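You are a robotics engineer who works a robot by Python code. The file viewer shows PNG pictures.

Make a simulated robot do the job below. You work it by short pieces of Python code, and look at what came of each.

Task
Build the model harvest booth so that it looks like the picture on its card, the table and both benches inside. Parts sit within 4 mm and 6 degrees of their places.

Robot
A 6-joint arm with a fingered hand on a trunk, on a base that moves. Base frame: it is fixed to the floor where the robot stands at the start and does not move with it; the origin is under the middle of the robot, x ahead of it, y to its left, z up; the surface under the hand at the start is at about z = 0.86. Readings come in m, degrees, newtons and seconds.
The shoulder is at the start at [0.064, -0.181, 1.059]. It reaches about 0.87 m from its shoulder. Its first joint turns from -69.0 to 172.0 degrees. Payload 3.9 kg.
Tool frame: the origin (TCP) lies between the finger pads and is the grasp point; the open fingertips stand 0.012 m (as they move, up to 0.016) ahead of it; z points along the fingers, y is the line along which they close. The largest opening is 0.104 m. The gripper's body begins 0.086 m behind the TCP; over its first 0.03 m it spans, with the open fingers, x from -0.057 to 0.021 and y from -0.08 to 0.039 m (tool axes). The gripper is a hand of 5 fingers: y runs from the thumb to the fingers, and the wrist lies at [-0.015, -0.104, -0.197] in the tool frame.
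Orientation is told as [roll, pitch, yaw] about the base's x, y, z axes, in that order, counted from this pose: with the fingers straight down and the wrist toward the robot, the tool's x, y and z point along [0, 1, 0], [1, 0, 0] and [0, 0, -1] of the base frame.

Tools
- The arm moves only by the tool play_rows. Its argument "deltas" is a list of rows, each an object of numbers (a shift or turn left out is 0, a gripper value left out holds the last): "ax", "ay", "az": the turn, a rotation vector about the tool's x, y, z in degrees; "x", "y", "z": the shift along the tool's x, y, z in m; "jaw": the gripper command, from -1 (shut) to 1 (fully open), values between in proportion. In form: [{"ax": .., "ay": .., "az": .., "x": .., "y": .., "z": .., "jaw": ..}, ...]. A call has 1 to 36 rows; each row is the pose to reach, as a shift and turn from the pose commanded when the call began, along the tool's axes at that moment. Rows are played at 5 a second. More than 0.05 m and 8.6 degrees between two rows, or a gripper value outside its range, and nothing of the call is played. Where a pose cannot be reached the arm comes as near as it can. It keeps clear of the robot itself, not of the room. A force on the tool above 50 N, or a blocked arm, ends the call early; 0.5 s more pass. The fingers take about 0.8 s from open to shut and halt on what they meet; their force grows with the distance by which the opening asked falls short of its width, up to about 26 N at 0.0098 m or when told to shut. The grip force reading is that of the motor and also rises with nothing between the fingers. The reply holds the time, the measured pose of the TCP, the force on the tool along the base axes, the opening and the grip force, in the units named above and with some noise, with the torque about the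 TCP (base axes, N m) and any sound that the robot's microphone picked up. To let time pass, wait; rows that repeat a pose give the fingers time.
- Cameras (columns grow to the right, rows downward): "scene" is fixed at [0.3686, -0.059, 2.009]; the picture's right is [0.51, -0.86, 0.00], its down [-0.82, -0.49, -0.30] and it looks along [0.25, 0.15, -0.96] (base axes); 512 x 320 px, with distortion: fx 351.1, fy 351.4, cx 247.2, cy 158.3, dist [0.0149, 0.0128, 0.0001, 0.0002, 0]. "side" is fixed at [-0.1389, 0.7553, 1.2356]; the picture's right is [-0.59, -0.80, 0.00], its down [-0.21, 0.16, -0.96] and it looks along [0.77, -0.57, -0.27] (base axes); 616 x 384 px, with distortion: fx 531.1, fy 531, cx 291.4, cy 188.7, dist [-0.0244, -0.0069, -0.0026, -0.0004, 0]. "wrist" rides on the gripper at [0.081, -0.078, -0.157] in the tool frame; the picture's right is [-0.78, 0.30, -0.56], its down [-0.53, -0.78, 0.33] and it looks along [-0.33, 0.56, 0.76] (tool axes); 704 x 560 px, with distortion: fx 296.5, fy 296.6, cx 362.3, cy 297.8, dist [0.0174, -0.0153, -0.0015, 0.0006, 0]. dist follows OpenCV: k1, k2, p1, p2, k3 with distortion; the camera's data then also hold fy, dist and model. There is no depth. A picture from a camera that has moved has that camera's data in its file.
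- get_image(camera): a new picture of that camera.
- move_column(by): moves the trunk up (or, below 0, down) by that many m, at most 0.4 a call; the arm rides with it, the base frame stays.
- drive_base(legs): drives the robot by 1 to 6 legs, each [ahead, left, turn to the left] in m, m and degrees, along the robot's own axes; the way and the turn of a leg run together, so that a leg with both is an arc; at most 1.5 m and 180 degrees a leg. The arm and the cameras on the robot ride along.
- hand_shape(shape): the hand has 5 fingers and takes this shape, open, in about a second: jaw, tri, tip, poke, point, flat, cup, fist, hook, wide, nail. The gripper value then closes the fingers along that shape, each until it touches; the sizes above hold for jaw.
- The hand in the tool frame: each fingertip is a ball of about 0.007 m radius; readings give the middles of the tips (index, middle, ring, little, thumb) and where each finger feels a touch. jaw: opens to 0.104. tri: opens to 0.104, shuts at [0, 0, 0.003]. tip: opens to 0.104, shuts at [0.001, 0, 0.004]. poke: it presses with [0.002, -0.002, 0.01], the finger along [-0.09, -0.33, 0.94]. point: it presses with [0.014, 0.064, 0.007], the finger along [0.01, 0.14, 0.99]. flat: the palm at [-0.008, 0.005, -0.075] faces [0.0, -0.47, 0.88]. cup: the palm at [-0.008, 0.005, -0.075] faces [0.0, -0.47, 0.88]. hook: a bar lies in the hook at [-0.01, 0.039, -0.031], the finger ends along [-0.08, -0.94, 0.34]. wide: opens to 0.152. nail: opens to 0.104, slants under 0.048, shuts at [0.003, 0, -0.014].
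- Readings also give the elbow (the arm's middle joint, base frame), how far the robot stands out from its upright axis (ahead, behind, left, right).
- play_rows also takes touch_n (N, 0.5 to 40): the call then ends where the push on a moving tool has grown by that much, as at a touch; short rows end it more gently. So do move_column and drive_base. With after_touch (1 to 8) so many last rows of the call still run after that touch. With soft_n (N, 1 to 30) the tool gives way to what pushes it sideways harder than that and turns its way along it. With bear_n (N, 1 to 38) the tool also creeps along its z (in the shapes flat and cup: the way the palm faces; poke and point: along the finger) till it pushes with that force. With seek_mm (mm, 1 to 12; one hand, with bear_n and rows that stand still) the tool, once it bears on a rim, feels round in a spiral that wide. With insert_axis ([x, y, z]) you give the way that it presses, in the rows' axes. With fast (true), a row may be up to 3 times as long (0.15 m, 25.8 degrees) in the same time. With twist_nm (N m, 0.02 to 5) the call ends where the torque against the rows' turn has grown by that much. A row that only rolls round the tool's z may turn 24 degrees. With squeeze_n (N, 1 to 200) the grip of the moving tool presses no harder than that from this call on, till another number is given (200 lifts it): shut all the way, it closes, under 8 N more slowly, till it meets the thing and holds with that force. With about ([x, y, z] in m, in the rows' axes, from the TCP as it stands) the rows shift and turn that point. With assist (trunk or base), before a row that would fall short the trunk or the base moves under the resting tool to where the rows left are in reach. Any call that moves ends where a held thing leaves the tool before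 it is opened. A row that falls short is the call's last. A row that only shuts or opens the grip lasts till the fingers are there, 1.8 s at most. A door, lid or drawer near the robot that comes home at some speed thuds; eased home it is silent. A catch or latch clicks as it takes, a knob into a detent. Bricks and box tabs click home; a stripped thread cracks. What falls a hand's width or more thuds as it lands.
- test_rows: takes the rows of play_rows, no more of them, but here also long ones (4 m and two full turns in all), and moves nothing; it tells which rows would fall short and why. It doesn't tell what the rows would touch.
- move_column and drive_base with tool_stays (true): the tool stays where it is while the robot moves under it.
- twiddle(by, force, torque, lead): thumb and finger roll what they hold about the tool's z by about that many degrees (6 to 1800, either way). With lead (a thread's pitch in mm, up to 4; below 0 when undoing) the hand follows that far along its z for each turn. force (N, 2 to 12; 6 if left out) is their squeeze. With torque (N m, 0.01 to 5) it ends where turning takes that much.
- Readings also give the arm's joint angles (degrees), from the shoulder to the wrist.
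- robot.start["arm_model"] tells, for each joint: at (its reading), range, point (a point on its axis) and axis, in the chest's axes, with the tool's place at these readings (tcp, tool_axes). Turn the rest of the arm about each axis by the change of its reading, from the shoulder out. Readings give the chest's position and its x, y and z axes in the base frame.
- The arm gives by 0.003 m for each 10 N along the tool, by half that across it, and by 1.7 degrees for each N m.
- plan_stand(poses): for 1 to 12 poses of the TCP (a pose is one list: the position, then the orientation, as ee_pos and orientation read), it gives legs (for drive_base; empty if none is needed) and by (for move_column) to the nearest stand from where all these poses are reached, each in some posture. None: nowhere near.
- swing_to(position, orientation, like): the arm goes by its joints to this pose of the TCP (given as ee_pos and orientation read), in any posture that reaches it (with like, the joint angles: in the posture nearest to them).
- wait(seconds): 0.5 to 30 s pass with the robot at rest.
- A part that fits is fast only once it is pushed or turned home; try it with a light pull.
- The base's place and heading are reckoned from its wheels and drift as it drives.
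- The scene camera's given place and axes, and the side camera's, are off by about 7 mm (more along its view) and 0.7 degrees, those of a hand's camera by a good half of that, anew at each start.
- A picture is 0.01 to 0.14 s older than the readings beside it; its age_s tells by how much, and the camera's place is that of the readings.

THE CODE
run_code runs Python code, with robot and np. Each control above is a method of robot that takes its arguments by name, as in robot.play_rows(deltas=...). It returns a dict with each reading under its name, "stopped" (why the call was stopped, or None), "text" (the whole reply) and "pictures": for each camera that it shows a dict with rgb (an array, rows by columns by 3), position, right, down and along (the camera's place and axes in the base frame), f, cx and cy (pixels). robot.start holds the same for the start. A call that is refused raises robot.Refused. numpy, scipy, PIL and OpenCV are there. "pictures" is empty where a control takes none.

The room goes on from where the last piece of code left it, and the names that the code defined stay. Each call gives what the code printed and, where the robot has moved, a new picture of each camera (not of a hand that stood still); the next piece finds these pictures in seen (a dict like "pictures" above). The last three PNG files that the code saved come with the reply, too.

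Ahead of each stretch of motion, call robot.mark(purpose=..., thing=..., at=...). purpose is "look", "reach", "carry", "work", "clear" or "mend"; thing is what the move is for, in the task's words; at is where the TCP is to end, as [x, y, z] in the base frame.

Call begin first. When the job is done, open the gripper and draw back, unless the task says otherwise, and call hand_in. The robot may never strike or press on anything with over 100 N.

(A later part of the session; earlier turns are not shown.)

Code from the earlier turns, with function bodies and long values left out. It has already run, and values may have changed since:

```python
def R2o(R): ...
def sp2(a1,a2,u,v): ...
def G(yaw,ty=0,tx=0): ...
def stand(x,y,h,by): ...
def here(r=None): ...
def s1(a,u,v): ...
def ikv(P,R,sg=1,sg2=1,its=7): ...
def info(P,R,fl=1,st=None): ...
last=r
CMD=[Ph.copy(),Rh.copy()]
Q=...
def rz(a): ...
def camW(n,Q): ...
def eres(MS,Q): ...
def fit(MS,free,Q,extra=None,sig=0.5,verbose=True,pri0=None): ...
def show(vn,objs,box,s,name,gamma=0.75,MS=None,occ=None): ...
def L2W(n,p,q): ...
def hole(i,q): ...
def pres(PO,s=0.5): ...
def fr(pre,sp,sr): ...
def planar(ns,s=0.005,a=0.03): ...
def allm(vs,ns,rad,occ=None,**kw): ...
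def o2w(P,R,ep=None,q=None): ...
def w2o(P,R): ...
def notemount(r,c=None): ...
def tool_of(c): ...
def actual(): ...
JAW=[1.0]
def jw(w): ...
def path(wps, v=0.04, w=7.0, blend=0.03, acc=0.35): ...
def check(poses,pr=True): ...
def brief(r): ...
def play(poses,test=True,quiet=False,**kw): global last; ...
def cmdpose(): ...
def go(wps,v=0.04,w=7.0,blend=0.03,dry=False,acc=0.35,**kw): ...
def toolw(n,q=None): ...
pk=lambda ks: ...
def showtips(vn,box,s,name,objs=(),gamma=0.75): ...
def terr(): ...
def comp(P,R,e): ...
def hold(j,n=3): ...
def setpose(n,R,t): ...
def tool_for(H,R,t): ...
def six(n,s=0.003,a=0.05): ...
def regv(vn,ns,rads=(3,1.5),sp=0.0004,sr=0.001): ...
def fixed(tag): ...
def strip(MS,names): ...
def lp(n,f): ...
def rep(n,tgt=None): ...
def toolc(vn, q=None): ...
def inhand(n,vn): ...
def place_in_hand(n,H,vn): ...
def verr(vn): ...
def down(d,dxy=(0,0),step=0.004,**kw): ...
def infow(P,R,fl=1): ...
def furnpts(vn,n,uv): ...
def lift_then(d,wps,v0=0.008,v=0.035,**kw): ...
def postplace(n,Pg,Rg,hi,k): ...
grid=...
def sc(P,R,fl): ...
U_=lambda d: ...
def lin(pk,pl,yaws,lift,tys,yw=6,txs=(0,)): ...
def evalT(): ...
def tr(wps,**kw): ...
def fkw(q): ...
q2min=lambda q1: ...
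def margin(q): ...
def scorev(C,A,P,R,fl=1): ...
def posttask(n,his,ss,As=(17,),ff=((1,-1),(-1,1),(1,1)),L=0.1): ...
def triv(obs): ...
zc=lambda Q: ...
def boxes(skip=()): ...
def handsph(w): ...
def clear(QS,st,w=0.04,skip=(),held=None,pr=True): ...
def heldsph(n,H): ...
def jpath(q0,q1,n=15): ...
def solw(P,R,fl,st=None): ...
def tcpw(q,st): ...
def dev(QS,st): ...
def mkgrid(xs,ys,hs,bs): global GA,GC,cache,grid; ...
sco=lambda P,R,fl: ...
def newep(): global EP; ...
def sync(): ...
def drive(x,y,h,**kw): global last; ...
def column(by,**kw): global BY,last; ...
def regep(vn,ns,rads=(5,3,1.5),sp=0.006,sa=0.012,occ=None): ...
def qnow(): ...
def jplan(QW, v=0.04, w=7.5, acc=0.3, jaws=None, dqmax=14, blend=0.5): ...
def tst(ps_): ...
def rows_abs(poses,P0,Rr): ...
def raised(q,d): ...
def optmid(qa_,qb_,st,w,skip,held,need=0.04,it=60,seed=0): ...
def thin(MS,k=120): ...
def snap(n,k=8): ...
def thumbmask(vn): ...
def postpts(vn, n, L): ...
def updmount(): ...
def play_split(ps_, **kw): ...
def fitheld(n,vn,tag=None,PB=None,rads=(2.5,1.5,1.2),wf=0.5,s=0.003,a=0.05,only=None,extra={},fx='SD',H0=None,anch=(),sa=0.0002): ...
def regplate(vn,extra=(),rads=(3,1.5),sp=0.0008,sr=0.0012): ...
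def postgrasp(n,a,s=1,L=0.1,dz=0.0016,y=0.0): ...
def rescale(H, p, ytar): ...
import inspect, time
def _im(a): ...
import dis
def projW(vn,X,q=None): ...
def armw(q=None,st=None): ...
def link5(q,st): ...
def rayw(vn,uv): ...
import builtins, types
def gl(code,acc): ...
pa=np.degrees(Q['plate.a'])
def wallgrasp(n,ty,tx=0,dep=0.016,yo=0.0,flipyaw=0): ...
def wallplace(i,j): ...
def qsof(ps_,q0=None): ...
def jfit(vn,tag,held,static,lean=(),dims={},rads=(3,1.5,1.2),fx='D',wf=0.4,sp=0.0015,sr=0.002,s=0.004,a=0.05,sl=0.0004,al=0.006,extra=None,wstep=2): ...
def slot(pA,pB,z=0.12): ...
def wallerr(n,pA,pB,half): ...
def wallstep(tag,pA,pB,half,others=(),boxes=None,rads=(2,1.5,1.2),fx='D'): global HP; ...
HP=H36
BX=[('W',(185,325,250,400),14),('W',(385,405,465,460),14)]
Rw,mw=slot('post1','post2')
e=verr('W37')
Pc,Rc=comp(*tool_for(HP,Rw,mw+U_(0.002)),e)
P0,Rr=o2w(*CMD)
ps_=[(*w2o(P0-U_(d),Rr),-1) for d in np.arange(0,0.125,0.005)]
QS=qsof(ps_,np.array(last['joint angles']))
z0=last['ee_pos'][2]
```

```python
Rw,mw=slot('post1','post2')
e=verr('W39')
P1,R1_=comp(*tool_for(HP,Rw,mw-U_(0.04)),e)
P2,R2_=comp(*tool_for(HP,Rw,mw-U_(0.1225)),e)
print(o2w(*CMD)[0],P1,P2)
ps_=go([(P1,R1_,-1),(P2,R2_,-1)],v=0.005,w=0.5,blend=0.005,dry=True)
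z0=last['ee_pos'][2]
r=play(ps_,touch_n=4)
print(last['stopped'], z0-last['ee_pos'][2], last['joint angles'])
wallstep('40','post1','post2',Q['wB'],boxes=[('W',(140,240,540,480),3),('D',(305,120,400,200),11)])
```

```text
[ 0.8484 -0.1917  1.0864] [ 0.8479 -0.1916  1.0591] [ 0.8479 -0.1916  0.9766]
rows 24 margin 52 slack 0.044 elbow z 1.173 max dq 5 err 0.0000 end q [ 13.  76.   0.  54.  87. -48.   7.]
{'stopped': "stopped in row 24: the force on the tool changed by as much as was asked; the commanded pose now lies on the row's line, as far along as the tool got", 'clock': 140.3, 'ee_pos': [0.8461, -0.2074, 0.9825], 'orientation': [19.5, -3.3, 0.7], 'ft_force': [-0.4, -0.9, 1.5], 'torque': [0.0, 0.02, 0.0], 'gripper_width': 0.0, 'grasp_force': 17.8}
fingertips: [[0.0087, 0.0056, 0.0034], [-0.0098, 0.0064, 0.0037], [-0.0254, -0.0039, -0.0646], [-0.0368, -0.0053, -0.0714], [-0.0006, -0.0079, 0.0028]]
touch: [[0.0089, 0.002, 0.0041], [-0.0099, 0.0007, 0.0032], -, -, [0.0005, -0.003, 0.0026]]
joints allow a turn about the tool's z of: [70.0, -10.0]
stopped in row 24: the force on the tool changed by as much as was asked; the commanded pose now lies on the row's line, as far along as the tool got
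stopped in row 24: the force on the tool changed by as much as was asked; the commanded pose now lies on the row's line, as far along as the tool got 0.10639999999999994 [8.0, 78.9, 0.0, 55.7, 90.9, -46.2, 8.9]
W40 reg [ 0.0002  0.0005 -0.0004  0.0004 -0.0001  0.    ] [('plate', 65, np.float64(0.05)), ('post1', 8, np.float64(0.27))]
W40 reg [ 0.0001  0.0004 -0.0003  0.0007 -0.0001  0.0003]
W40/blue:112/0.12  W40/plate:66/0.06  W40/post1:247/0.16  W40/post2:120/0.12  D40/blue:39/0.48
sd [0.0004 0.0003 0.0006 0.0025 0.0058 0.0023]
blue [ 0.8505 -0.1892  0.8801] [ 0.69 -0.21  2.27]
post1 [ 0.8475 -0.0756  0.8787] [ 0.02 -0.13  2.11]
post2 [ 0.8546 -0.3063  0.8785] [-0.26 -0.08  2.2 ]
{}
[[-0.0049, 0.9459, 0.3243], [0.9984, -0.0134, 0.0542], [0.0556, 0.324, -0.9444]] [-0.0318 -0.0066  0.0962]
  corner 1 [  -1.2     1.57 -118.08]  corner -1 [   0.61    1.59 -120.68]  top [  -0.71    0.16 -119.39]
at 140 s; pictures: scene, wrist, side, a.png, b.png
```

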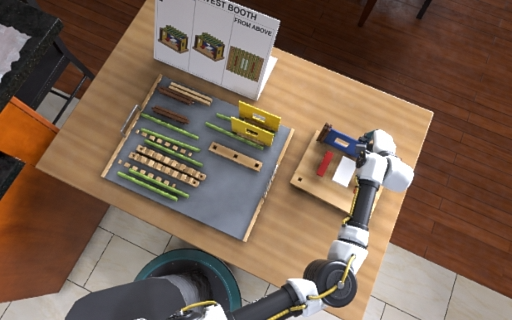

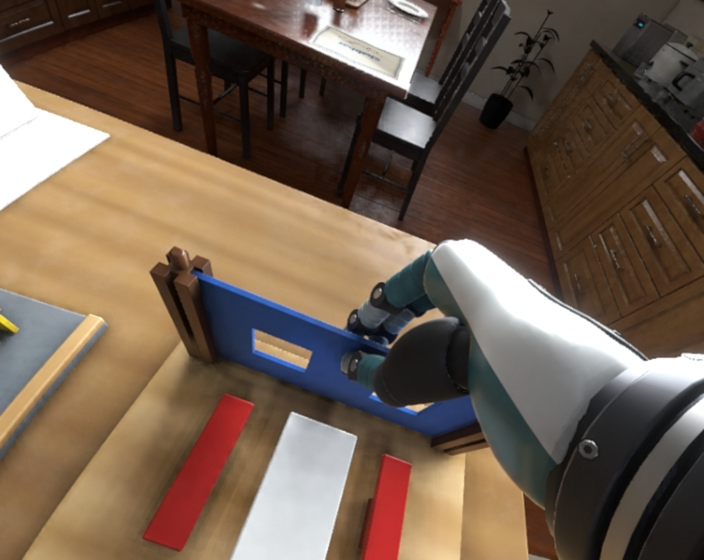

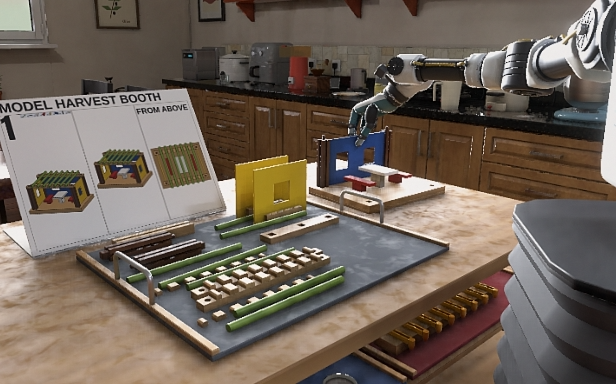

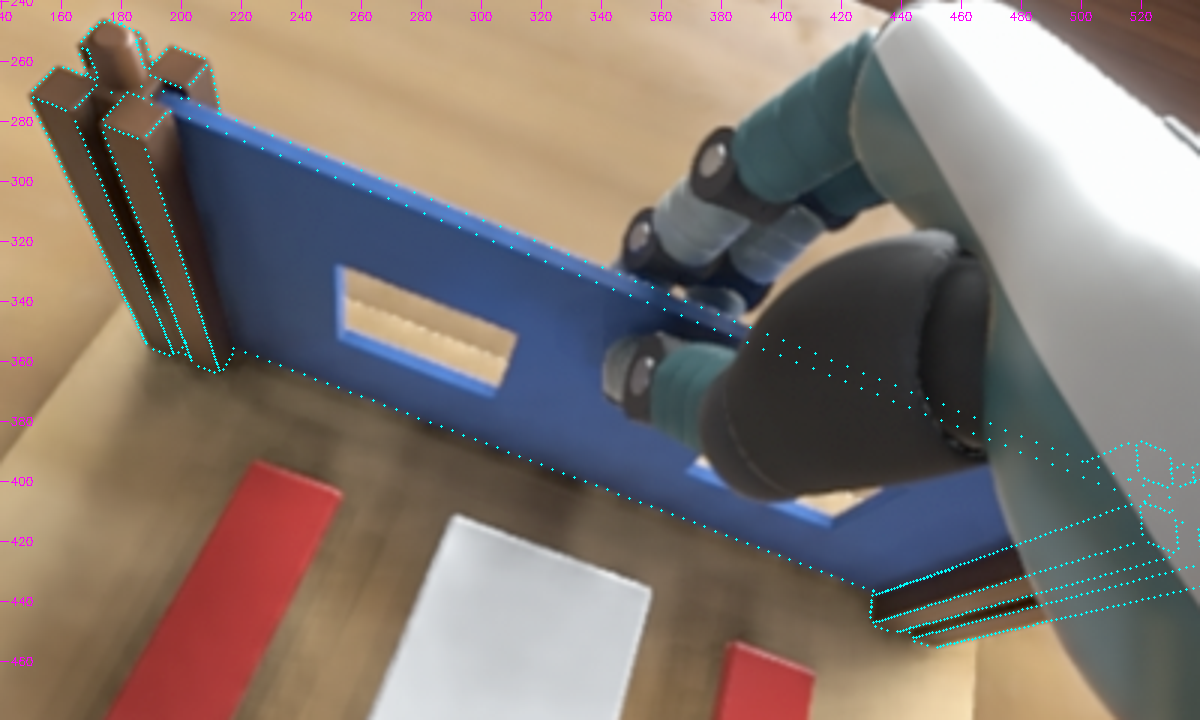

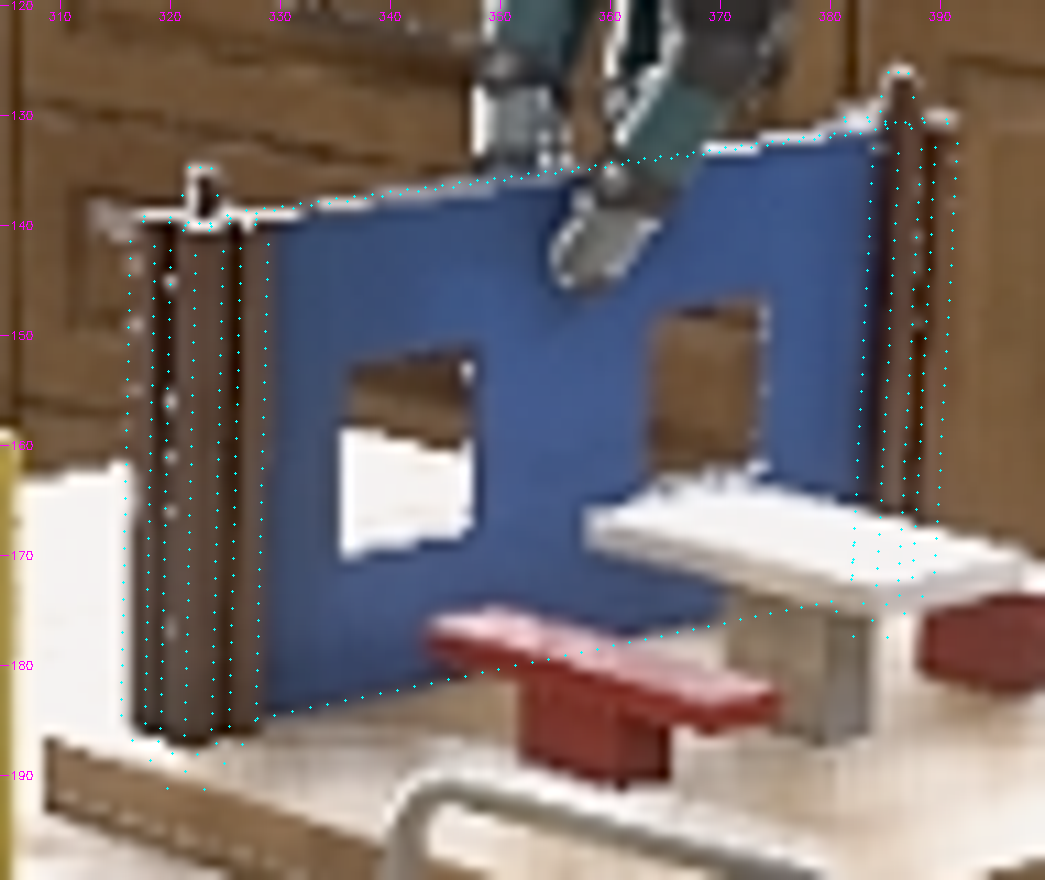

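```python
for i,p_ in ((1,'post1'),(2,'post2')): setpose(p_,rz(Q['plate.a']),hole(i,Q))
setpose('blue',rz(Q['plate.a']),wallplace(1,2))
mkgrid([0.0,0.04,0.08],np.arange(-0.15,0.46,0.03),np.arange(-10,66,5),[0.10,0.14,0.175,0.21,0.25,0.28])
print(len(grid))
def best(s_,k=3,thr=8):
    i=np.argsort(-s_)[:k]
    return [(np.round(grid[j],3).tolist(),round(float(s_[j]),1)) for j in i],int((s_>thr).sum())
PKs={};PLs={}
for nm,s in (('postB',1),('postA',-1)):
    Pg,Rg=postgrasp(nm,17.5,s)
    if nm=='postA': Pg2=Pg-Rg[:,1]*0.018
    else: Pg2=Pg
    print(nm,Pg,R2o(Rg))
    for fl in (1,-1):
        PKs[nm,fl]=np.min([sco(Pg,Rg,fl),sco(Pg2,Rg,fl),sco(Pg2+U_(0.06),Rg,fl)],axis=0)
        print('  pick fl',fl,best(PKs[nm,fl]))
    for hi in (0,3):
        for k in range(4):
            Pp_,Rp_=postplace(nm,Pg,Rg,hi,k)
            for fl in (1,-1):
                s_=np.minimum(sco(Pp_,Rp_,fl),sco(Pp_+U_(0.05),Rp_,fl)); PLs[nm,hi,k,fl]=s_
                if s_.max()>5:
                    print('  hole',hi,'k',k,'z',np.round(Rp_[:,2],1),'fl',fl,best(s_,1),'| both',[best(np.minimum(s_,PKs[nm,f2]),1) for f2 in (1,-1)])
```

```text
6048
postB [0.6583 0.4599 0.8834] [-17.5      0.       7.6124]
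  pick fl 1 ([([-0.083, 0.45, 55.0, 0.25], 37.5), ([-0.043, 0.45, 60.0, 0.28], 37.2), ([-0.043, 0.45, 55.0, 0.28], 36.5)], 863)
  pick fl -1 ([([0.025, 0.15, 45.0, 0.175], 16.6), ([0.028, 0.12, 45.0, 0.14], 16.6), ([0.028, 0.12, 50.0, 0.175], 16.2)], 201)
  hole 0 k 2 z [ 1.   0.  -0.3] fl 1 ([([-0.074, 0.36, 10.0, 0.1], 36.4)], 1118) | both [([([-0.003, 0.45, 35.0, 0.28], 15.6)], 32), ([([0.014, 0.27, 40.0, 0.28], 10.8)], 4)]
  hole 0 k 2 z [ 1.   0.  -0.3] fl -1 ([([-0.044, 0.03, 35.0, 0.28], 29.4)], 1346) | both [([([-0.003, 0.45, 15.0, 0.28], 2.7)], 0), ([([0.006, 0.36, 20.0, 0.28], 3.8)], 0)]
  hole 0 k 3 z [-0.   1.  -0.3] fl 1 ([([0.031, 0.09, 10.0, 0.175], 46.1)], 1202) | both [([([-0.023, 0.24, 30.0, 0.1], 3.2)], 0), ([([-0.021, 0.21, 30.0, 0.14], 7.5)], 0)]
  hole 0 k 3 z [-0.   1.  -0.3] fl -1 ([([0.033, 0.06, 35.0, 0.25], 24.6)], 182) | both [([([-0.021, 0.21, 35.0, 0.14], 2.3)], 0), ([([0.019, 0.21, 30.0, 0.175], 7.0)], 0)]
  hole 3 k 2 z [ 1.   0.  -0.3] fl 1 ([([-0.049, 0.09, 10.0, 0.1], 37.6)], 1040) | both [([([-0.072, 0.33, 25.0, 0.1], 6.5)], 0), ([([0.014, 0.27, 30.0, 0.25], 9.3)], 1)]
  hole 3 k 2 z [ 1.   0.  -0.3] fl -1 ([([-0.03, -0.12, 25.0, 0.28], 27.6)], 802) | both [([([0.008, 0.33, 40.0, 0.28], 6.1)], 0), ([([0.008, 0.33, 35.0, 0.28], 5.4)], 0)]
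  hole 3 k 3 z [-0.   1.  -0.3] fl 1 ([([0.053, -0.15, 10.0, 0.175], 46.0)], 358) | both [([([0.053, -0.15, -10.0, 0.1], -99.0)], 0), ([([0.053, -0.15, -10.0, 0.1], -99.0)], 0)]
  hole 3 k 3 z [-0.   1.  -0.3] fl -1 ([([0.053, -0.15, 35.0, 0.28], 20.7)], 55) | both [([([0.036, 0.03, 60.0, 0.1], -72.9)], 0), ([([0.036, 0.03, 60.0, 0.1], -72.9)], 0)]
postA [0.7395 0.4025 0.8834] [17.5     0.      6.2304]
  pick fl 1 ([([-0.0, 0.42, 40.0, 0.21], 43.5), ([0.006, 0.36, 45.0, 0.21], 41.6), ([0.019, 0.21, 60.0, 0.21], 41.6)], 1111)
  pick fl -1 ([([0.011, 0.3, 55.0, 0.25], 26.7), ([0.008, 0.33, 45.0, 0.14], 26.2), ([0.011, 0.3, 50.0, 0.175], 26.0)], 462)
  hole 0 k 1 z [ 0.  -1.  -0.3] fl 1 ([([0.008, 0.33, 30.0, 0.21], 40.3)], 1832) | both [([([0.003, 0.39, 30.0, 0.21], 29.9)], 382), ([([0.014, 0.27, 50.0, 0.28], 15.5)], 34)]
  hole 0 k 1 z [ 0.  -1.  -0.3] fl -1 ([([-0.034, 0.36, -5.0, 0.1], 24.1)], 614) | both [([([-0.032, 0.33, 15.0, 0.1], 11.0)], 26), ([([0.008, 0.33, 20.0, 0.14], 3.0)], 0)]
  hole 0 k 2 z [ 1.   0.  -0.3] fl 1 ([([-0.061, 0.21, 5.0, 0.1], 49.7)], 1700) | both [([([-0.037, 0.39, 15.0, 0.1], 15.3)], 16), ([([-0.003, 0.45, 20.0, 0.1], -0.9)], 0)]
  hole 0 k 2 z [ 1.   0.  -0.3] fl -1 ([([-0.018, 0.18, 5.0, 0.1], 42.8)], 1699) | both [([([0.006, 0.36, 20.0, 0.175], 13.6)], 17), ([([0.006, 0.36, 15.0, 0.1], 1.7)], 0)]
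  hole 0 k 3 z [-0.   1.  -0.3] fl 1 ([([0.053, -0.15, 50.0, 0.1], 10.0)], 1) | both [([([0.042, -0.03, 50.0, 0.14], -6.9)], 0), ([([0.042, -0.03, 45.0, 0.1], -9.5)], 0)]
  hole 0 k 3 z [-0.   1.  -0.3] fl -1 ([([0.053, -0.15, 60.0, 0.175], 6.0)], 0) | both [([([0.042, -0.03, 55.0, 0.14], -13.6)], 0), ([([0.045, -0.06, 50.0, 0.1], -9.2)], 0)]
  hole 3 k 1 z [ 0.  -1.  -0.3] fl 1 ([([0.028, 0.12, 25.0, 0.21], 42.2)], 1513) | both [([([0.014, 0.27, 30.0, 0.21], 18.2)], 59), ([([0.011, 0.3, 45.0, 0.28], 7.8)], 0)]
  hole 3 k 1 z [ 0.  -1.  -0.3] fl -1 ([([-0.012, 0.12, -5.0, 0.1], 25.2)], 594) | both [([([0.006, 0.36, 5.0, 0.14], 2.8)], 0), ([([0.008, 0.33, 20.0, 0.21], -3.4)], 0)]
  hole 3 k 2 z [ 1.   0.  -0.3] fl 1 ([([-0.038, -0.03, 5.0, 0.1], 48.5)], 977) | both [([([0.019, 0.21, 20.0, 0.14], 2.4)], 0), ([([0.019, 0.21, 20.0, 0.14], -11.3)], 0)]
  hole 3 k 2 z [ 1.   0.  -0.3] fl -1 ([([0.042, -0.03, 0.0, 0.1], 46.1)], 867) | both [([([0.019, 0.21, 20.0, 0.1], 3.0)], 0), ([([0.019, 0.21, 20.0, 0.1], -11.4)], 0)]
at 140 s; pictures: none, as the robot has not moved
```

```python
mkgrid([0.0,0.03],np.arange(0.09,0.40,0.02),np.arange(15,61,3),[0.14,0.175,0.21,0.25])
print(len(grid))
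PKs={};PLs={}
for nm,s in (('postB',1),('postA',-1)):
    Pg,Rg=postgrasp(nm,17.5,s)
    Pg2=Pg-Rg[:,1]*0.018 if nm=='postA' else Pg
    for fl in (1,-1): PKs[nm,fl]=np.min([sco(Pg,Rg,fl),sco(Pg2,Rg,fl),sco(Pg2+U_(0.06),Rg,fl)],axis=0)
    for hi in (0,3):
        for k in range(4):
            Pp_,Rp_=postplace(nm,Pg,Rg,hi,k)
            for fl in (1,-1): PLs[nm,hi,k,fl]=np.minimum(sco(Pp_,Rp_,fl),sco(Pp_+U_(0.05),Rp_,fl))
def yeltask(nm,i,j,tys=(-20,-10,0,10,20,30),fl=1,yaws=(-90,)):
    out={}
    for ty in tys:
        for yw in yaws:
            Pg,Rg=wallgrasp(nm,ty); Pp_=wallplace(i,j)+U_(0.102); Rp_=G(pa+yw,ty)
            out[ty,yw]=np.min([sco(P_,R_,fl) for P_,R_ in [(Pg,Rg),(Pg+U_(0.13),Rg),(Pp_+U_(0.14),Rp_),(Pp_,Rp_)]],axis=0)
    return out
YN=yeltask('yelN',2,3); YF=yeltask('yelF',0,1)
yn=np.max(list(YN.values()),axis=0); yf=np.max(list(YF.values()),axis=0)
print('yel',best(np.minimum(yn,yf)))
for hB,hA in ((0,3),(3,0)):
    s2=np.min([PLs['postB',hB,2,1],PKs['postA',1],PLs['postA',hA,1,1]],axis=0)
    print('B->',hB,'S2',best(s2),'\n    with yel',best(np.min([s2,yn,yf],axis=0)),'\n    with pickB',best(np.minimum(s2,PKs['postB',1])),best(np.minimum(s2,PKs['postB',-1])))
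for by in (0.175,0.21,0.25):
    m=np.abs(grid[:,3]-by)<1e-3
    for y in (0.21,0.25,0.29,0.33,0.37):
        mm=m&(np.abs(grid[:,1]-y)<1e-3)
        print(by,y,best(np.where(mm,PKs['postB',1],-99),2))
```

```text
2048
yel ([([0.027, 0.13, 15.0, 0.175], 17.2), ([0.027, 0.13, 27.0, 0.25], 17.0), ([0.027, 0.13, 21.0, 0.21], 16.9)], 217)
B-> 0 S2 ([([-0.018, 0.29, 21.0, 0.14], 12.5), ([-0.02, 0.31, 21.0, 0.14], 12.0), ([-0.014, 0.25, 24.0, 0.14], 11.9)], 39) 
    with yel ([([0.018, 0.23, 24.0, 0.14], 9.7), ([0.021, 0.19, 27.0, 0.175], 9.6), ([-0.009, 0.19, 30.0, 0.14], 9.5)], 7) 
    with pickB ([([0.01, 0.31, 33.0, 0.25], 5.7), ([0.014, 0.27, 36.0, 0.25], 5.6), ([-0.018, 0.29, 36.0, 0.25], 2.7)], 0) ([([-0.012, 0.23, 27.0, 0.14], 8.3), ([-0.011, 0.21, 27.0, 0.14], 7.9), ([-0.016, 0.27, 39.0, 0.25], 7.0)], 1)
B-> 3 S2 ([([0.01, 0.31, 24.0, 0.21], 10.1), ([0.012, 0.29, 24.0, 0.21], 9.4), ([-0.02, 0.31, 24.0, 0.175], 9.1)], 4) 
    with yel ([([0.019, 0.21, 15.0, 0.14], 0.1), ([0.018, 0.23, 15.0, 0.14], -0.9), ([0.021, 0.19, 15.0, 0.14], -1.1)], 0) 
    with pickB ([([-0.02, 0.31, 30.0, 0.21], 5.4), ([0.01, 0.31, 33.0, 0.25], 5.1), ([-0.02, 0.31, 27.0, 0.21], 4.4)], 0) ([([0.012, 0.29, 30.0, 0.25], 8.8), ([0.014, 0.27, 30.0, 0.25], 6.1), ([0.012, 0.29, 24.0, 0.21], 5.9)], 1)
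0.175 0.21 ([([-0.011, 0.21, 57.0, 0.175], 23.1), ([-0.011, 0.21, 54.0, 0.175], 22.7)], 14)
0.175 0.25 ([([-0.014, 0.25, 54.0, 0.175], 22.5), ([-0.014, 0.25, 51.0, 0.175], 22.0)], 16)
0.175 0.29 ([([-0.018, 0.29, 48.0, 0.175], 21.6), ([-0.018, 0.29, 51.0, 0.175], 20.2)], 18)
0.175 0.33 ([([-0.022, 0.33, 45.0, 0.175], 20.0), ([-0.022, 0.33, 42.0, 0.175], 18.6)], 18)
0.175 0.37 ([([-0.025, 0.37, 39.0, 0.175], 18.8), ([-0.025, 0.37, 42.0, 0.175], 17.7)], 18)
0.21 0.21 ([([-0.011, 0.21, 60.0, 0.21], 26.6), ([-0.011, 0.21, 57.0, 0.21], 22.9)], 12)
0.21 0.25 ([([-0.014, 0.25, 57.0, 0.21], 26.1), ([-0.014, 0.25, 60.0, 0.21], 24.0)], 14)
0.21 0.29 ([([-0.018, 0.29, 54.0, 0.21], 26.0), ([-0.018, 0.29, 57.0, 0.21], 23.9)], 18)
0.21 0.33 ([([-0.022, 0.33, 51.0, 0.21], 26.2), ([-0.022, 0.33, 54.0, 0.21], 24.2)], 20)
0.21 0.37 ([([-0.025, 0.37, 48.0, 0.21], 26.6), ([-0.025, 0.37, 51.0, 0.21], 24.8)], 22)
0.25 0.21 ([([0.019, 0.21, 60.0, 0.25], 22.7), ([0.019, 0.21, 57.0, 0.25], 20.1)], 7)
0.25 0.25 ([([-0.014, 0.25, 60.0, 0.25], 26.0), ([0.016, 0.25, 60.0, 0.25], 24.5)], 12)
0.25 0.29 ([([-0.018, 0.29, 60.0, 0.25], 28.9), ([-0.018, 0.29, 57.0, 0.25], 27.4)], 15)
0.25 0.33 ([([-0.022, 0.33, 57.0, 0.25], 29.4), ([-0.022, 0.33, 60.0, 0.25], 27.7)], 18)
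0.25 0.37 ([([-0.025, 0.37, 54.0, 0.25], 30.2), ([-0.025, 0.37, 57.0, 0.25], 28.7)], 21)
at 140 s; pictures: none, as the robot has not moved
```

```python
cols={'pkB':PKs['postB',1],'plB0':PLs['postB',0,2,1],'plB3':PLs['postB',3,2,1],'pkA':PKs['postA',1],'plA0':PLs['postA',0,1,1],'plA3':PLs['postA',3,1,1],'yN':yn,'yF':yf}
print(list(cols))
for by in (0.175,0.21):
  for y in (0.17,0.21,0.25,0.29):
    for xs in (0,1):
      m=np.where((np.abs(grid[:,3]-by)<1e-3)&(np.abs(grid[:,1]-y)<1e-3))[0]
      xv=sorted(set(np.round(grid[m,0],4)))[xs]
      m=[j for j in m if abs(grid[j,0]-xv)<1e-3]
      print(by,y,xv)
      for j in m[1::2]: print('    h%.0f'%grid[j,2],' '.join('%4.0f'%c[j] for c in cols.values()))
```

```text
['pkB', 'plB0', 'plB3', 'pkA', 'plA0', 'plA3', 'yN', 'yF']
0.175 0.17 -0.0068
    h18  -99   22    6  -99   19   27    1    5
    h24  -99   19  -99  -99   22   35    7   16
    h30  -99   11  -99  -99   18   28   15   14
    h36  -99   -3  -99    8   18  -99   14    9
    h42  -99  -99  -99   18   20  -99   11    5
    h48    8  -99  -99   28   12  -99  -99    3
    h54   16  -99  -99   27  -99  -99  -99    0
    h60   24  -99  -99   28  -99  -99  -99  -99
0.175 0.17 0.0232
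    h18  -99   20   -3  -99   17   36   14   17
    h24  -99   19  -99    2   13   37   23   12
    h30  -99   10  -99   11   10   17   22    8
    h36  -99  -99  -99   16   13  -99   16    3
    h42    7  -99  -99   22   15  -99   11    3
    h48   12  -99  -99   21  -99  -99  -99   -3
    h54   17  -99  -99   19  -99  -99  -99   -8
    h60   20  -99  -99   23  -99  -99  -99  -99
0.175 0.21 -0.0105
    h18  -99   22    3  -99   24   21  -99    4
    h24  -99   16  -99  -99   23   28  -99   14
    h30  -99    5  -99    6   21   23    4   16
    h36    3  -99  -99   16   24  -99   11   12
    h42   10  -99  -99   26   21  -99  -99   10
    h48   17  -99  -99   27  -99  -99  -99    7
    h54   23  -99  -99   26  -99  -99  -99  -99
    h60   21  -99  -99   34  -99  -99  -99  -99
0.175 0.21 0.0195
    h18  -99   22   -7    0   18   34    5   19
    h24  -99   14  -99    8   14   32   13   14
    h30   -1    1  -99   14   14  -99   21   10
    h36    3  -99  -99   19   21  -99   12    6
    h42    8  -99  -99   22   15  -99  -99    1
    h48   14  -99  -99   18  -99  -99  -99    3
    h54   19  -99  -99   19  -99  -99  -99  -99
    h60   17  -99  -99   31  -99  -99  -99  -99
0.175 0.25 -0.0142
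    h18  -99   20    1  -99   28   14  -99    1
    h24  -99   11  -99    3   25   21  -99   10
    h30    4   -5  -99   13   25   21  -99   19
    h36    9  -99  -99   23   29  -99  -99   15
    h42   14  -99  -99   28   21  -99  -99   11
    h48   19  -99  -99   25  -99  -99  -99    7
    h54   23  -99  -99   29  -99  -99  -99  -99
    h60   18  -99  -99   26  -99  -99  -99  -99
0.175 0.25 0.0158
    h18  -99   19   -7    6   19   26  -99   18
    h24   -5    8  -99   11   17   29    1   17
    h30   -0  -99  -99   17   20  -99    8   12
    h36    5  -99  -99   23   24  -99  -99   10
    h42   10  -99  -99   19  -99  -99  -99    5
    h48   15  -99  -99   18  -99  -99  -99    1
    h54   17  -99  -99   25  -99  -99  -99  -99
    h60   13  -99  -99   22  -99  -99  -99  -99
0.175 0.29 -0.018
    h18  -99   17   -2  -99   30    6  -99  -99
    h24    1    6    7    8   29   12  -99    5
    h30    6  -99  -99   18   31   17  -99   14
    h36   11  -99  -99   28   32  -99  -99   20
    h42   16  -99  -99   26  -99  -99  -99   15
    h48   22  -99  -99   27  -99  -99  -99  -99
    h54   18  -99  -99   34  -99  -99  -99  -99
    h60   16  -99  -99  -99  -99  -99  -99  -99
0.175 0.29 0.012
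    h18   -8   15   -6   10   22   18  -99   13
    h24   -3    1  -99   15   22   24  -99   20
    h30    2  -99  -99   21   29  -99  -99   16
    h36    7  -99  -99   21   26  -99  -99   14
    h42   12  -99  -99   18  -99  -99  -99    7
    h48   15  -99  -99   21  -99  -99  -99  -99
    h54   11  -99  -99   31  -99  -99  -99  -99
    h60   10  -99  -99  -99  -99  -99  -99  -99
0.21 0.17 -0.0068
    h18  -99   17    2  -99   19   18  -99  -99
    h24  -99   13   -5  -99   24   25    1    8
    h30  -99    7  -99  -99   29   32    8   17
    h36  -99   -2  -99  -99   31   17   16   13
    h42  -99  -99  -99    8   25  -99    8    9
    h48  -99  -99  -99   17   17  -99  -99    5
    h54    8  -99  -99   27  -99  -99  -99   -1
    h60   16  -99  -99   36  -99  -99  -99  -99
0.21 0.17 0.0232
    h18  -99   18   -2  -99   16   30    7   14
    h24  -99   13  -99  -99   22   37   15   16
    h30  -99    7  -99    2   27   28   24   11
    h36  -99   -4  -99   11   27  -99   17    7
    h42  -99  -99  -99   20   20  -99    8    6
    h48    8  -99  -99   26   12  -99  -99   -1
    h54   16  -99  -99   33  -99  -99  -99   -7
    h60   22  -99  -99   37  -99  -99  -99  -99
0.21 0.21 -0.0105
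    h18  -99   16   -2  -99   21   12  -99  -99
    h24  -99   11   -1  -99   28   19  -99    6
    h30  -99    3  -99  -99   33   25  -99   16
    h36  -99   -7  -99    6   32   12    4   15
    h42    3  -99  -99   15   26  -99  -99   14
    h48   10  -99  -99   25   18  -99  -99    5
    h54   18  -99  -99   34  -99  -99  -99  -99
    h60   27  -99  -99   42  -99  -99  -99  -99
0.21 0.21 0.0195
    h18  -99   16   -6  -99   21   24  -99   12
    h24  -99   10  -99    0   26   31    6   18
    h30  -99    1  -99    9   31   23   13   13
    h36    3   -3  -99   18   28  -99    6   10
    h42    9  -99  -99   24   20  -99  -99    4
    h48   13  -99  -99   30  -99  -99  -99    3
    h54   18  -99  -99   35  -99  -99  -99  -99
    h60   23  -99  -99   42  -99  -99  -99  -99
0.21 0.25 -0.0142
    h18  -99   14   -8  -99   21    6  -99  -99
    h24  -99    7    2  -99   29   11  -99    3
    h30  -99   -2  -99    3   37   17  -99   11
    h36    4  -99  -99   12   34   10  -99   19
    h42   12  -99  -99   22   27  -99  -99   13
    h48   19  -99  -99   31  -99  -99  -99   10
    h54   24  -99  -99   41  -99  -99  -99  -99
    h60   24  -99  -99   34  -99  -99  -99  -99
0.21 0.25 0.0158
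    h18  -99   14   -5  -99   25   17  -99    9
    h24  -99    6  -99    6   31   23  -99   20
    h30    1   -7  -99   16   36   20    1   16
    h36    5  -99  -99   22   29  -99    4   14
    h42   10  -99  -99   28   21  -99  -99    8
    h48   15  -99  -99   34  -99  -99  -99    1
    h54   20  -99  -99   38  -99  -99  -99  -99
    h60   20  -99  -99   31  -99  -99  -99  -99
0.21 0.29 -0.018
    h18  -99   11    4  -99   20  -99  -99  -99
    h24  -99    4    3  -99   28    4  -99  -99
    h30    5   -8  -99    8   35    8  -99    7
    h36   11  -99  -99   18   36   13  -99   15
    h42   16  -99  -99   27   22  -99  -99   18
    h48   21  -99  -99   37  -99  -99  -99  -99
    h54   26  -99  -99   40  -99  -99  -99  -99
    h60   22  -99  -83   22  -99  -99  -99  -99
0.21 0.29 0.012
    h18  -99   10   -6    2   30    9  -99    5
    h24   -2    1    9   12   35   14  -99   14
    h30    2   -2  -99   20   38   19  -99   20
    h36    7  -99  -99   25   31  -99  -99   18
    h42   12  -99  -99   32  -99  -99  -99   10
    h48   17  -99  -99   36  -99  -99  -99  -99
    h54   22  -99  -99   38  -99  -99  -99  -99
    h60   18  -99  -74   16  -99  -99  -99  -99
at 140 s; pictures: none, as the robot has not moved
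```

```python
mkgrid([0.0,0.01,0.02,0.03],np.arange(0.22,0.33,0.01),np.arange(16,28,1),[0.175])
PgB,RgB=postgrasp('postB',17.5,1); PgA,RgA=postgrasp('postA',17.5,-1)
PpB,RpB=postplace('postB',PgB,RgB,0,2); PpA,RpA=postplace('postA',PgA,RgA,3,1)
L2=[(PpB,RpB),(PpB+U_(0.04),RpB),(PgA+U_(0.012),RgA),(PgA-RgA[:,1]*0.018,RgA),(PgA+U_(0.06),RgA),(PpA,RpA),(PpA+U_(0.05),RpA)]
s_=np.min([sco(P_,R_,1) for P_,R_ in L2],axis=0); print(best(s_,5))
S2=grid[np.argmax(s_)]; st_=stand(*S2)
for P_,R_ in L2: print('    ',info(*w2o(P_,R_),1,st_))
mkgrid([0.0,0.01,0.02,0.03],np.arange(0.22,0.33,0.01),np.arange(42,58,1),[0.175])
L1=[(PgB,RgB),(PgB+U_(0.06),RgB),(PgB+U_(0.16),RgB)]
s_=np.min([sco(P_,R_,1) for P_,R_ in L1],axis=0); print(best(s_,5))
for S_ in [(S2[0],S2[1],48,0.175),(S2[0],S2[1],52,0.175),(-0.015,S2[1],50,0.175)]:
    st_=stand(*S_); print(S_)
    for P_,R_ in L1: print('    ',info(*w2o(P_,R_),1,st_))
```

```text
Traceback (most recent call last):
  File "code54", line 7, in <lambda>
    sco=lambda P,R,fl:sc(*w2o(P,R),fl)
                      ~~^^^^^^^^^^^^^^
  File "code47", line 14, in sc
    if k not in cache: cache[k]=scorev(GC,GA,P,R,fl)
                                ~~~~~~^^^^^^^^^^^^^^
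  File "code50", line 7, in scorev
    q,ok,el,d=ikv(Pl,Rl,1,fl)
              ~~~^^^^^^^^^^^^
  File "code17", line 19, in ikv
    t1,t2,ok2=s2(JA[0],JA[1],w1,ww,sg); Q12=rodv(JA[0],t1)@rodv(JA[1],t2); Q=Q12@Q4
              ~~^^^^^^^^^^^^^^^^^^^^^^
TypeError: 'numpy.ndarray' object is not callable
at 140 s; pictures: none, as the robot has not moved
```

```python
import gc
cand=[o for o in gc.get_objects() if isinstance(o,types.FunctionType) and o.__name__=='s2']
print(cand)
def src(f):
    out=[];line=None
    for ins in dis.get_instructions(f):
        if ins.opname in ('RESUME','CACHE','PUSH_NULL','COPY_FREE_VARS'): continue
        ln=ins.positions.lineno
        if ln!=line: out.append('\n%s: '%ln); line=ln
        out.append('%s(%s) '%(ins.opname.replace('LOAD_','L').replace('STORE_','S').replace('BINARY_','B'),ins.argrepr))
    return ''.join(out)
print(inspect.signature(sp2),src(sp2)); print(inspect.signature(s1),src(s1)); print(src(ikv))
```

```text
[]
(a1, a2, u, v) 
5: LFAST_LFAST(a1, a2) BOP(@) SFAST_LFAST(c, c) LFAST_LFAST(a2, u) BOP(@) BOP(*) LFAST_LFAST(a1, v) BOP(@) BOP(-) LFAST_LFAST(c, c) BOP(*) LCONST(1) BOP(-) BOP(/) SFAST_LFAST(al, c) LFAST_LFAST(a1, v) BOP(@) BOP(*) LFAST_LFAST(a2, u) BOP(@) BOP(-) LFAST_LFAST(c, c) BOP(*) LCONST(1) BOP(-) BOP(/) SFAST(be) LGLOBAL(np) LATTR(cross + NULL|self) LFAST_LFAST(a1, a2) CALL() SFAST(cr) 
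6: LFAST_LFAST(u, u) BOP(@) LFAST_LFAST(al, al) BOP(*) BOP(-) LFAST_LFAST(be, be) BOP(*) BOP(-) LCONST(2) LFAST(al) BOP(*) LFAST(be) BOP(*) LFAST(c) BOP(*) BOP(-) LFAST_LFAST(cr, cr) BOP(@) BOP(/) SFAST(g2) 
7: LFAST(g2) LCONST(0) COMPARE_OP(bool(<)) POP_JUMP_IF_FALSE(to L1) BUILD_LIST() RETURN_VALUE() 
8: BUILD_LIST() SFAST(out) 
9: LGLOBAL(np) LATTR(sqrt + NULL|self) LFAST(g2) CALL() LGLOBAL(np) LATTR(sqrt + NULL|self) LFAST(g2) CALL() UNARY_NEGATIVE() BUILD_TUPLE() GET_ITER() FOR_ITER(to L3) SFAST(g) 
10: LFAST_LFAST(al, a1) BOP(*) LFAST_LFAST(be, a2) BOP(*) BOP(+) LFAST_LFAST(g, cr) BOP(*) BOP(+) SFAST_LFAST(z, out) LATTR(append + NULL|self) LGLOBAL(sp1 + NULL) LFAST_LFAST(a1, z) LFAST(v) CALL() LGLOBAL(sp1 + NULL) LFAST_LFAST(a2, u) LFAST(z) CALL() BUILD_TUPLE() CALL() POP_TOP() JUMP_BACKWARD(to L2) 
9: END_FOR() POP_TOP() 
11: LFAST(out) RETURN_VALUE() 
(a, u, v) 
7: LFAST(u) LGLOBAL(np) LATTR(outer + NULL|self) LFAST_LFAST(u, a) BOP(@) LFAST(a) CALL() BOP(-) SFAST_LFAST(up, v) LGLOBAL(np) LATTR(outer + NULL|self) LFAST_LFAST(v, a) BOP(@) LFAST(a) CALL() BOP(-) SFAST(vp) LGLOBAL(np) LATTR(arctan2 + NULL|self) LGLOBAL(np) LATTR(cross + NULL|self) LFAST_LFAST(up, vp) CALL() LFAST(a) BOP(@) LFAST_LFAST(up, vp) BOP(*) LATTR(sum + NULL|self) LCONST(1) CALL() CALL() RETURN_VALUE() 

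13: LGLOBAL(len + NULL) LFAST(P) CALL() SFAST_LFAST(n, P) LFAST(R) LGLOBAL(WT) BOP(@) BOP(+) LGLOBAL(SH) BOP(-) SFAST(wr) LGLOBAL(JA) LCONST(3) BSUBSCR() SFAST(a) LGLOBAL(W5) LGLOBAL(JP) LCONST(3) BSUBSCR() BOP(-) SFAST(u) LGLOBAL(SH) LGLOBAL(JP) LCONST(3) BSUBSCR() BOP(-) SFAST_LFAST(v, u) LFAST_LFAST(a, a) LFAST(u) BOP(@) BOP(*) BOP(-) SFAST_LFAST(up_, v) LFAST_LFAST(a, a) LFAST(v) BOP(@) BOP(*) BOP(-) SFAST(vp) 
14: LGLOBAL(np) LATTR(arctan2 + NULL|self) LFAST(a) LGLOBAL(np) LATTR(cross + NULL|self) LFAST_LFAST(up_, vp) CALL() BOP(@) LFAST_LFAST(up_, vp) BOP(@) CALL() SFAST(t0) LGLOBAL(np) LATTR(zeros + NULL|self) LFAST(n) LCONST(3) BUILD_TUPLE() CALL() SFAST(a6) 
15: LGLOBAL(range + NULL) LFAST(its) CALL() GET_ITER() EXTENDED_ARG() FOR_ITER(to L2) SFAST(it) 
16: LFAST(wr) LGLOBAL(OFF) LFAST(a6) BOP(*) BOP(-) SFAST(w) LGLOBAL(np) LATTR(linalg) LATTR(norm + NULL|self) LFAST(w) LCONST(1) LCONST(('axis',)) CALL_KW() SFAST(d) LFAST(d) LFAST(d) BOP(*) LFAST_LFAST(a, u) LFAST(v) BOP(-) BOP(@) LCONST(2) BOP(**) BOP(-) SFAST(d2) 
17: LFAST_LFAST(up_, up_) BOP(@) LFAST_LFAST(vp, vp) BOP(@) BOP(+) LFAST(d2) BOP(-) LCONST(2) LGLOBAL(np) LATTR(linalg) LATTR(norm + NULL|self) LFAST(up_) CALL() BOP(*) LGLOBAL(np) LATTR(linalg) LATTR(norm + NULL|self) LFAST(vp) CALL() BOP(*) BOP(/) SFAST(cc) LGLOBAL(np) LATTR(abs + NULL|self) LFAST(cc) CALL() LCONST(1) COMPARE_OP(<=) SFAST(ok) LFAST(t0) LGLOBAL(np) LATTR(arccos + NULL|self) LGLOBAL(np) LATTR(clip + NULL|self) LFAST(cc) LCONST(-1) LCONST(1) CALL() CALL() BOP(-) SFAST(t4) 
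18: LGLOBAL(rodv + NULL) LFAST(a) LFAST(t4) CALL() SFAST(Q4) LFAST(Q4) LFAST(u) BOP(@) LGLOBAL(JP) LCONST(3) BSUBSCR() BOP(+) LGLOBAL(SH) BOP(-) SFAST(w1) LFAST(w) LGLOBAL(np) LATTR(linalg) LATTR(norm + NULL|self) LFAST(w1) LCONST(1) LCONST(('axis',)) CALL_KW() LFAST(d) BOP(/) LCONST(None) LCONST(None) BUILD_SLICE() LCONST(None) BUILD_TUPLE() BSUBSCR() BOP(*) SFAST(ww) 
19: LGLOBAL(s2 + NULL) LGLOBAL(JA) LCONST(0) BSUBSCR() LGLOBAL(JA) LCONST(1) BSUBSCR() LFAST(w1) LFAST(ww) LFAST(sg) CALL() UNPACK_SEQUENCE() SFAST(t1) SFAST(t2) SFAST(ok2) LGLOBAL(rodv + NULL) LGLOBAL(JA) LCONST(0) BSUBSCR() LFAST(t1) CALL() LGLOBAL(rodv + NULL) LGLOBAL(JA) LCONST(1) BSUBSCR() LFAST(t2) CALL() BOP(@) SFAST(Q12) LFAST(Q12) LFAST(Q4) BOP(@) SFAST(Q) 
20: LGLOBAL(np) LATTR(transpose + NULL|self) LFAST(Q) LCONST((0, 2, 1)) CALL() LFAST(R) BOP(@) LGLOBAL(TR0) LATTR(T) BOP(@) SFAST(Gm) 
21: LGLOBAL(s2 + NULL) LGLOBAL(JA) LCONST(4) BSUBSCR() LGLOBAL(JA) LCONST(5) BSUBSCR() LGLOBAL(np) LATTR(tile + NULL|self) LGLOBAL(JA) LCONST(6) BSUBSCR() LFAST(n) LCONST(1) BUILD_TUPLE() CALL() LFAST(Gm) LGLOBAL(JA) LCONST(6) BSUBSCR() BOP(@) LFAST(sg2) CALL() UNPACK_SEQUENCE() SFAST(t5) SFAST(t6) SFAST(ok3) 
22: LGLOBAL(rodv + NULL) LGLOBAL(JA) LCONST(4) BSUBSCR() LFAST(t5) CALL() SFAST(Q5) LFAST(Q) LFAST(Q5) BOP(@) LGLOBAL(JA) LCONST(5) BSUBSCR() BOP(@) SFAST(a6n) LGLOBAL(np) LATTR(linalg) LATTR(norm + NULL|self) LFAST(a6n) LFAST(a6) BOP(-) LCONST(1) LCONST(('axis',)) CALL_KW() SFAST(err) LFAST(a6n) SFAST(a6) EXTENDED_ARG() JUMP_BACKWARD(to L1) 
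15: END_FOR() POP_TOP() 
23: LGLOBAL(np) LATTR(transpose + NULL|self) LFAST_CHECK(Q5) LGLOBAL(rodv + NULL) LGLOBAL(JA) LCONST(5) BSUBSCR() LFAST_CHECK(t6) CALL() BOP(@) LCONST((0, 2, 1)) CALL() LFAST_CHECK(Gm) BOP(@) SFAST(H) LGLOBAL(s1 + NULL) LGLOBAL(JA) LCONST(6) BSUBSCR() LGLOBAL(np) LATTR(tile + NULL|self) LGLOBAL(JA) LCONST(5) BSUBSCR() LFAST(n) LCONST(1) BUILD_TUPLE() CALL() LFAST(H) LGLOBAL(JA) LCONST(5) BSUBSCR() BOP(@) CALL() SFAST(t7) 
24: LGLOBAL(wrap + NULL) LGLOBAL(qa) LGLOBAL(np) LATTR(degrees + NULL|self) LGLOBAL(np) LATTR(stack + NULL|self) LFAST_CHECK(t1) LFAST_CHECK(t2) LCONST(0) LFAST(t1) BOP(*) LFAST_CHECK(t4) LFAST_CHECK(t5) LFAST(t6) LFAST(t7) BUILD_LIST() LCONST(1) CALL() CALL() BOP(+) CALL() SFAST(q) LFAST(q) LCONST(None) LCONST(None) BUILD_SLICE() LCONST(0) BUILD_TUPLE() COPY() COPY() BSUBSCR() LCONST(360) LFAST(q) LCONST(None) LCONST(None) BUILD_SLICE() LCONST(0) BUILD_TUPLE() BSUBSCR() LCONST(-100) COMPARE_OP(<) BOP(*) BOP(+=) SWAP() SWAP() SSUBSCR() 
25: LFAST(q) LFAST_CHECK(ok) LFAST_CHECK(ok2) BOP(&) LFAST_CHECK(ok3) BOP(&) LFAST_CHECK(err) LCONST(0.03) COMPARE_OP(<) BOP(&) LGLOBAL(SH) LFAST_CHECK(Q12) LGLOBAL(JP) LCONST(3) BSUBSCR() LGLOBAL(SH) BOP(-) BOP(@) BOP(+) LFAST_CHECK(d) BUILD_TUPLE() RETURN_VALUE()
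at 140 s; pictures: none, as the robot has not moved
```

```python
def s2(a1,a2,u,v,sg):
    c=a1@a2; al=(c*(u@a2)-v@a1)/(c*c-1); be=(c*(v@a1)-u@a2)/(c*c-1); cr=np.cross(a1,a2)
    g2=((u*u).sum(1)-al*al-be*be-2*al*be*c)/(cr@cr)
    z=np.outer(al,a1)+np.outer(be,a2)+np.outer(sg*np.sqrt(np.maximum(g2,0)),cr)
    return s1(a1,z,v),s1(a2,u,z),g2>=0
FUN={k_:v_ for k_,v_ in globals().items() if isinstance(v_,types.FunctionType)}
CONST={k_:globals()[k_] for k_ in 'CPT CRT DMAX JA JI JP OFF O_ R0 SH TP0 TR0 W5 WR WT qa rng'.split()}
print(info(*w2o(*wallgrasp('yelN',20)),1,stand(0.031,0.09,43,0.175)))
print(info(*w2o(wallplace(1,2)+U_(0.102),G(pa,20)),1,stand(0.031,0.09,43,0.175)),' expect 30 70 0 45 77 -59 2')
mkgrid([0.0,0.01,0.02,0.03],np.arange(0.22,0.33,0.01),np.arange(16,28,1),[0.175])
s_=np.min([sco(P_,R_,1) for P_,R_ in L2],axis=0); print(best(s_,5))
S2=grid[np.argmax(s_)]; st_=stand(*S2)
for P_,R_ in L2: print('    ',info(*w2o(P_,R_),1,st_))
mkgrid([0.0,0.01,0.02,0.03],np.arange(0.22,0.33,0.01),np.arange(42,58,1),[0.175])
L1=[(PgB,RgB),(PgB+U_(0.06),RgB),(PgB+U_(0.16),RgB)]
s_=np.min([sco(P_,R_,1) for P_,R_ in L1],axis=0); print(best(s_,5))
for S_ in [(S2[0],S2[1],48,0.175),(S2[0],S2[1],52,0.175),(-0.015,S2[1],50,0.175)]:
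    st_=stand(*S_); print(S_)
    for P_,R_ in L1: print('    ',info(*w2o(P_,R_),1,st_))
```

```text
q [ 19.  45.   0. 101.  34. -75.  52.] m 40 slack 0.186 elbow [ 0.4  -0.14  1.03]
q [ 27.  72.   0.  46.  79. -58.   3.] m 44 slack 0.030 elbow [ 0.44 -0.21  1.17]  expect 30 70 0 45 77 -59 2
([([0.001, 0.3, 19.0, 0.175], 12.3), ([0.002, 0.29, 20.0, 0.175], 12.1), ([0.005, 0.26, 22.0, 0.175], 11.6), ([0.004, 0.27, 21.0, 0.175], 11.6), ([0.01, 0.31, 18.0, 0.175], 11.4)], 115)
     q [  5.  38.   0.  87. -35. -56. 159.] m 12 slack 0.137 elbow [ 0.19 -0.05  0.99]
     q [  6.  41.   0.  93. -29. -61. 155.] m 17 slack 0.157 elbow [ 0.19 -0.06  1.  ]
     q [ 57.  -4.   0.  43.   2. -57.  22.] m 13 slack 0.025 elbow [0.34 0.25 1.08]
     q [ 52.  -5.   0.  51.   1. -59.  22.] m 12 slack 0.038 elbow [0.33 0.25 1.05]
     q [ 58.  -4.   0.  49.   1. -65.  22.] m 13 slack 0.036 elbow [0.35 0.25 1.08]
     q [ 32.  44.   0.  43. -38. -39.   5.] m 41 slack 0.025 elbow [ 0.29 -0.04  1.05]
     q [ 32.  47.   0.  52. -29. -45.  -5.] m 49 slack 0.040 elbow [ 0.29 -0.05  1.06]
([([-0.011, 0.22, 49.0, 0.175], 18.1), ([-0.012, 0.23, 48.0, 0.175], 18.1), ([-0.013, 0.24, 47.0, 0.175], 17.8), ([-0.011, 0.22, 48.0, 0.175], 17.6), ([-0.011, 0.22, 50.0, 0.175], 17.4)], 605)
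(np.float64(0.001100000000000054), np.float64(0.30000000000000004), 48, 0.175)
     q [ 35.   7.   0.  75. -28. -86.  30.] m 20 slack 0.098 elbow [0.32 0.31 0.98]
     q [ 39.   8.   0.  80. -27. -93.  25.] m 21 slack 0.113 elbow [0.33 0.32 1.  ]
     q [  48.    8.    0.   84.  -28. -104.   17.] m 10 slack 0.124 elbow [0.36 0.35 1.04]
(np.float64(0.001100000000000054), np.float64(0.30000000000000004), 52, 0.175)
     q [ 31.  13.   0.  80. -24. -88.  32.] m 24 slack 0.111 elbow [0.33 0.3  0.98]
     q [ 35.  13.   0.  85. -23. -96.  27.] m 18 slack 0.127 elbow [0.34 0.31 0.99]
     q [  46.   14.    0.   88.  -24. -108.   19.] m 7 slack 0.139 elbow [0.37 0.34 1.03]
(-0.015, np.float64(0.30000000000000004), 50, 0.175)
     q [ 35.  11.   0.  74. -25. -85.  31.] m 23 slack 0.093 elbow [0.32 0.31 0.99]
     q [ 39.  12.   0.  79. -24. -93.  26.] m 21 slack 0.109 elbow [0.33 0.32 1.  ]
     q [  49.   13.    0.   82.  -25. -104.   19.] m 11 slack 0.120 elbow [0.36 0.34 1.04]
at 140 s; pictures: none, as the robot has not moved
```

```python
SA=(0.002,0.29,47.0); SBB=(0.002,0.29,20.0)
stA=stand(*SA,0.175)
qh=solw(PgB+U_(0.155)+np.array([0,-0.03,0]),G(7.6,-9),1,stA); print(qh,tcpw(qh,here())[0])
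P0,Rr=o2w(*CMD)
Ph_,Rh_=tcpw(qh,here())
wps=[(P0+U_(0.05),Rr,jw(0.03)),(P0+np.array([-0.02,0.04,0.075]),Rr,jw(0.035)),(Ph_+np.array([0.01,-0.08,0.01]),Rh_,jw(0.045)),(Ph_,Rh_,jw(0.045))]
sv=JAW[0]; JAW[0]=jw(0.03)
ps_=go(wps,v=0.04,dry=True); JAW[0]=sv
allp=[(CMD[0].copy(),CMD[1].copy(),jw(0.03))]+ps_
QS=qsof(allp); cl=clear(QS[2:],here(),0.04)
for q in QS: print(np.round(q).astype(int),end=' ')
tst(allp)
# hand during the drive
x0,y0,h0=last['robot x, y, heading']
for t in np.linspace(0,1,6):
    st_=stand(x0+(SA[0]-x0)*t,y0+(SA[1]-y0)*t,h0+(SA[2]-h0)*t,0.175); clear([qh],st_,0.045)
```

```text
[  44.3859   12.9729    0.       92.1561  -16.7496 -105.9987   22.2168] [0.698  0.1825 1.0485]
rows 14 margin -6 slack 0.048 elbow z 1.189 max dq 19 err 0.0738 end q [-39. 153.   0. 108.  73. -37. 110.]
  clear {'thumb': (0.027, 'blue', 0), 'fing': (0.019, 'blue', 0), 'ring': (0.027, 'blue', 0)}
[ 11  77   0  54  89 -47   8] [  9  79   0  56  90 -47   9] [  4  84   0  58  96 -46  11] [ -2  89   0  67  93 -41  24] [-10  96   0  79  90 -38  39] [-12  98   0  89  81 -40  52] [-13  99   0  96  73 -44  61] [-15 102   0 101  67 -46  70] [ -3  90   0 105  55 -63  67] [-18 108   0 109  58 -54  83] [-25 121   0 111  60 -50  93] [-30 133   0 112  64 -47 100] [-35 143   0 111  68 -42 106] [-38 150   0 109  72 -39 109] [-39 153   0 108  73 -37 110] 15 would fall short: row 4, 5, 6, 7, 8, 9, 10, 11, 12, 13, 14, 15 (row 4: the arm can't take that pose from this posture; short by 0.028 m and 0.0 degrees; another posture of the arm reaches the last pose; with assist the robot looks for a place from which the rows are in reach)
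  clear {}
  clear {}
  clear {}
  clear {}
  clear {}
  clear {}
at 140 s; pictures: scene, wrist, side
```

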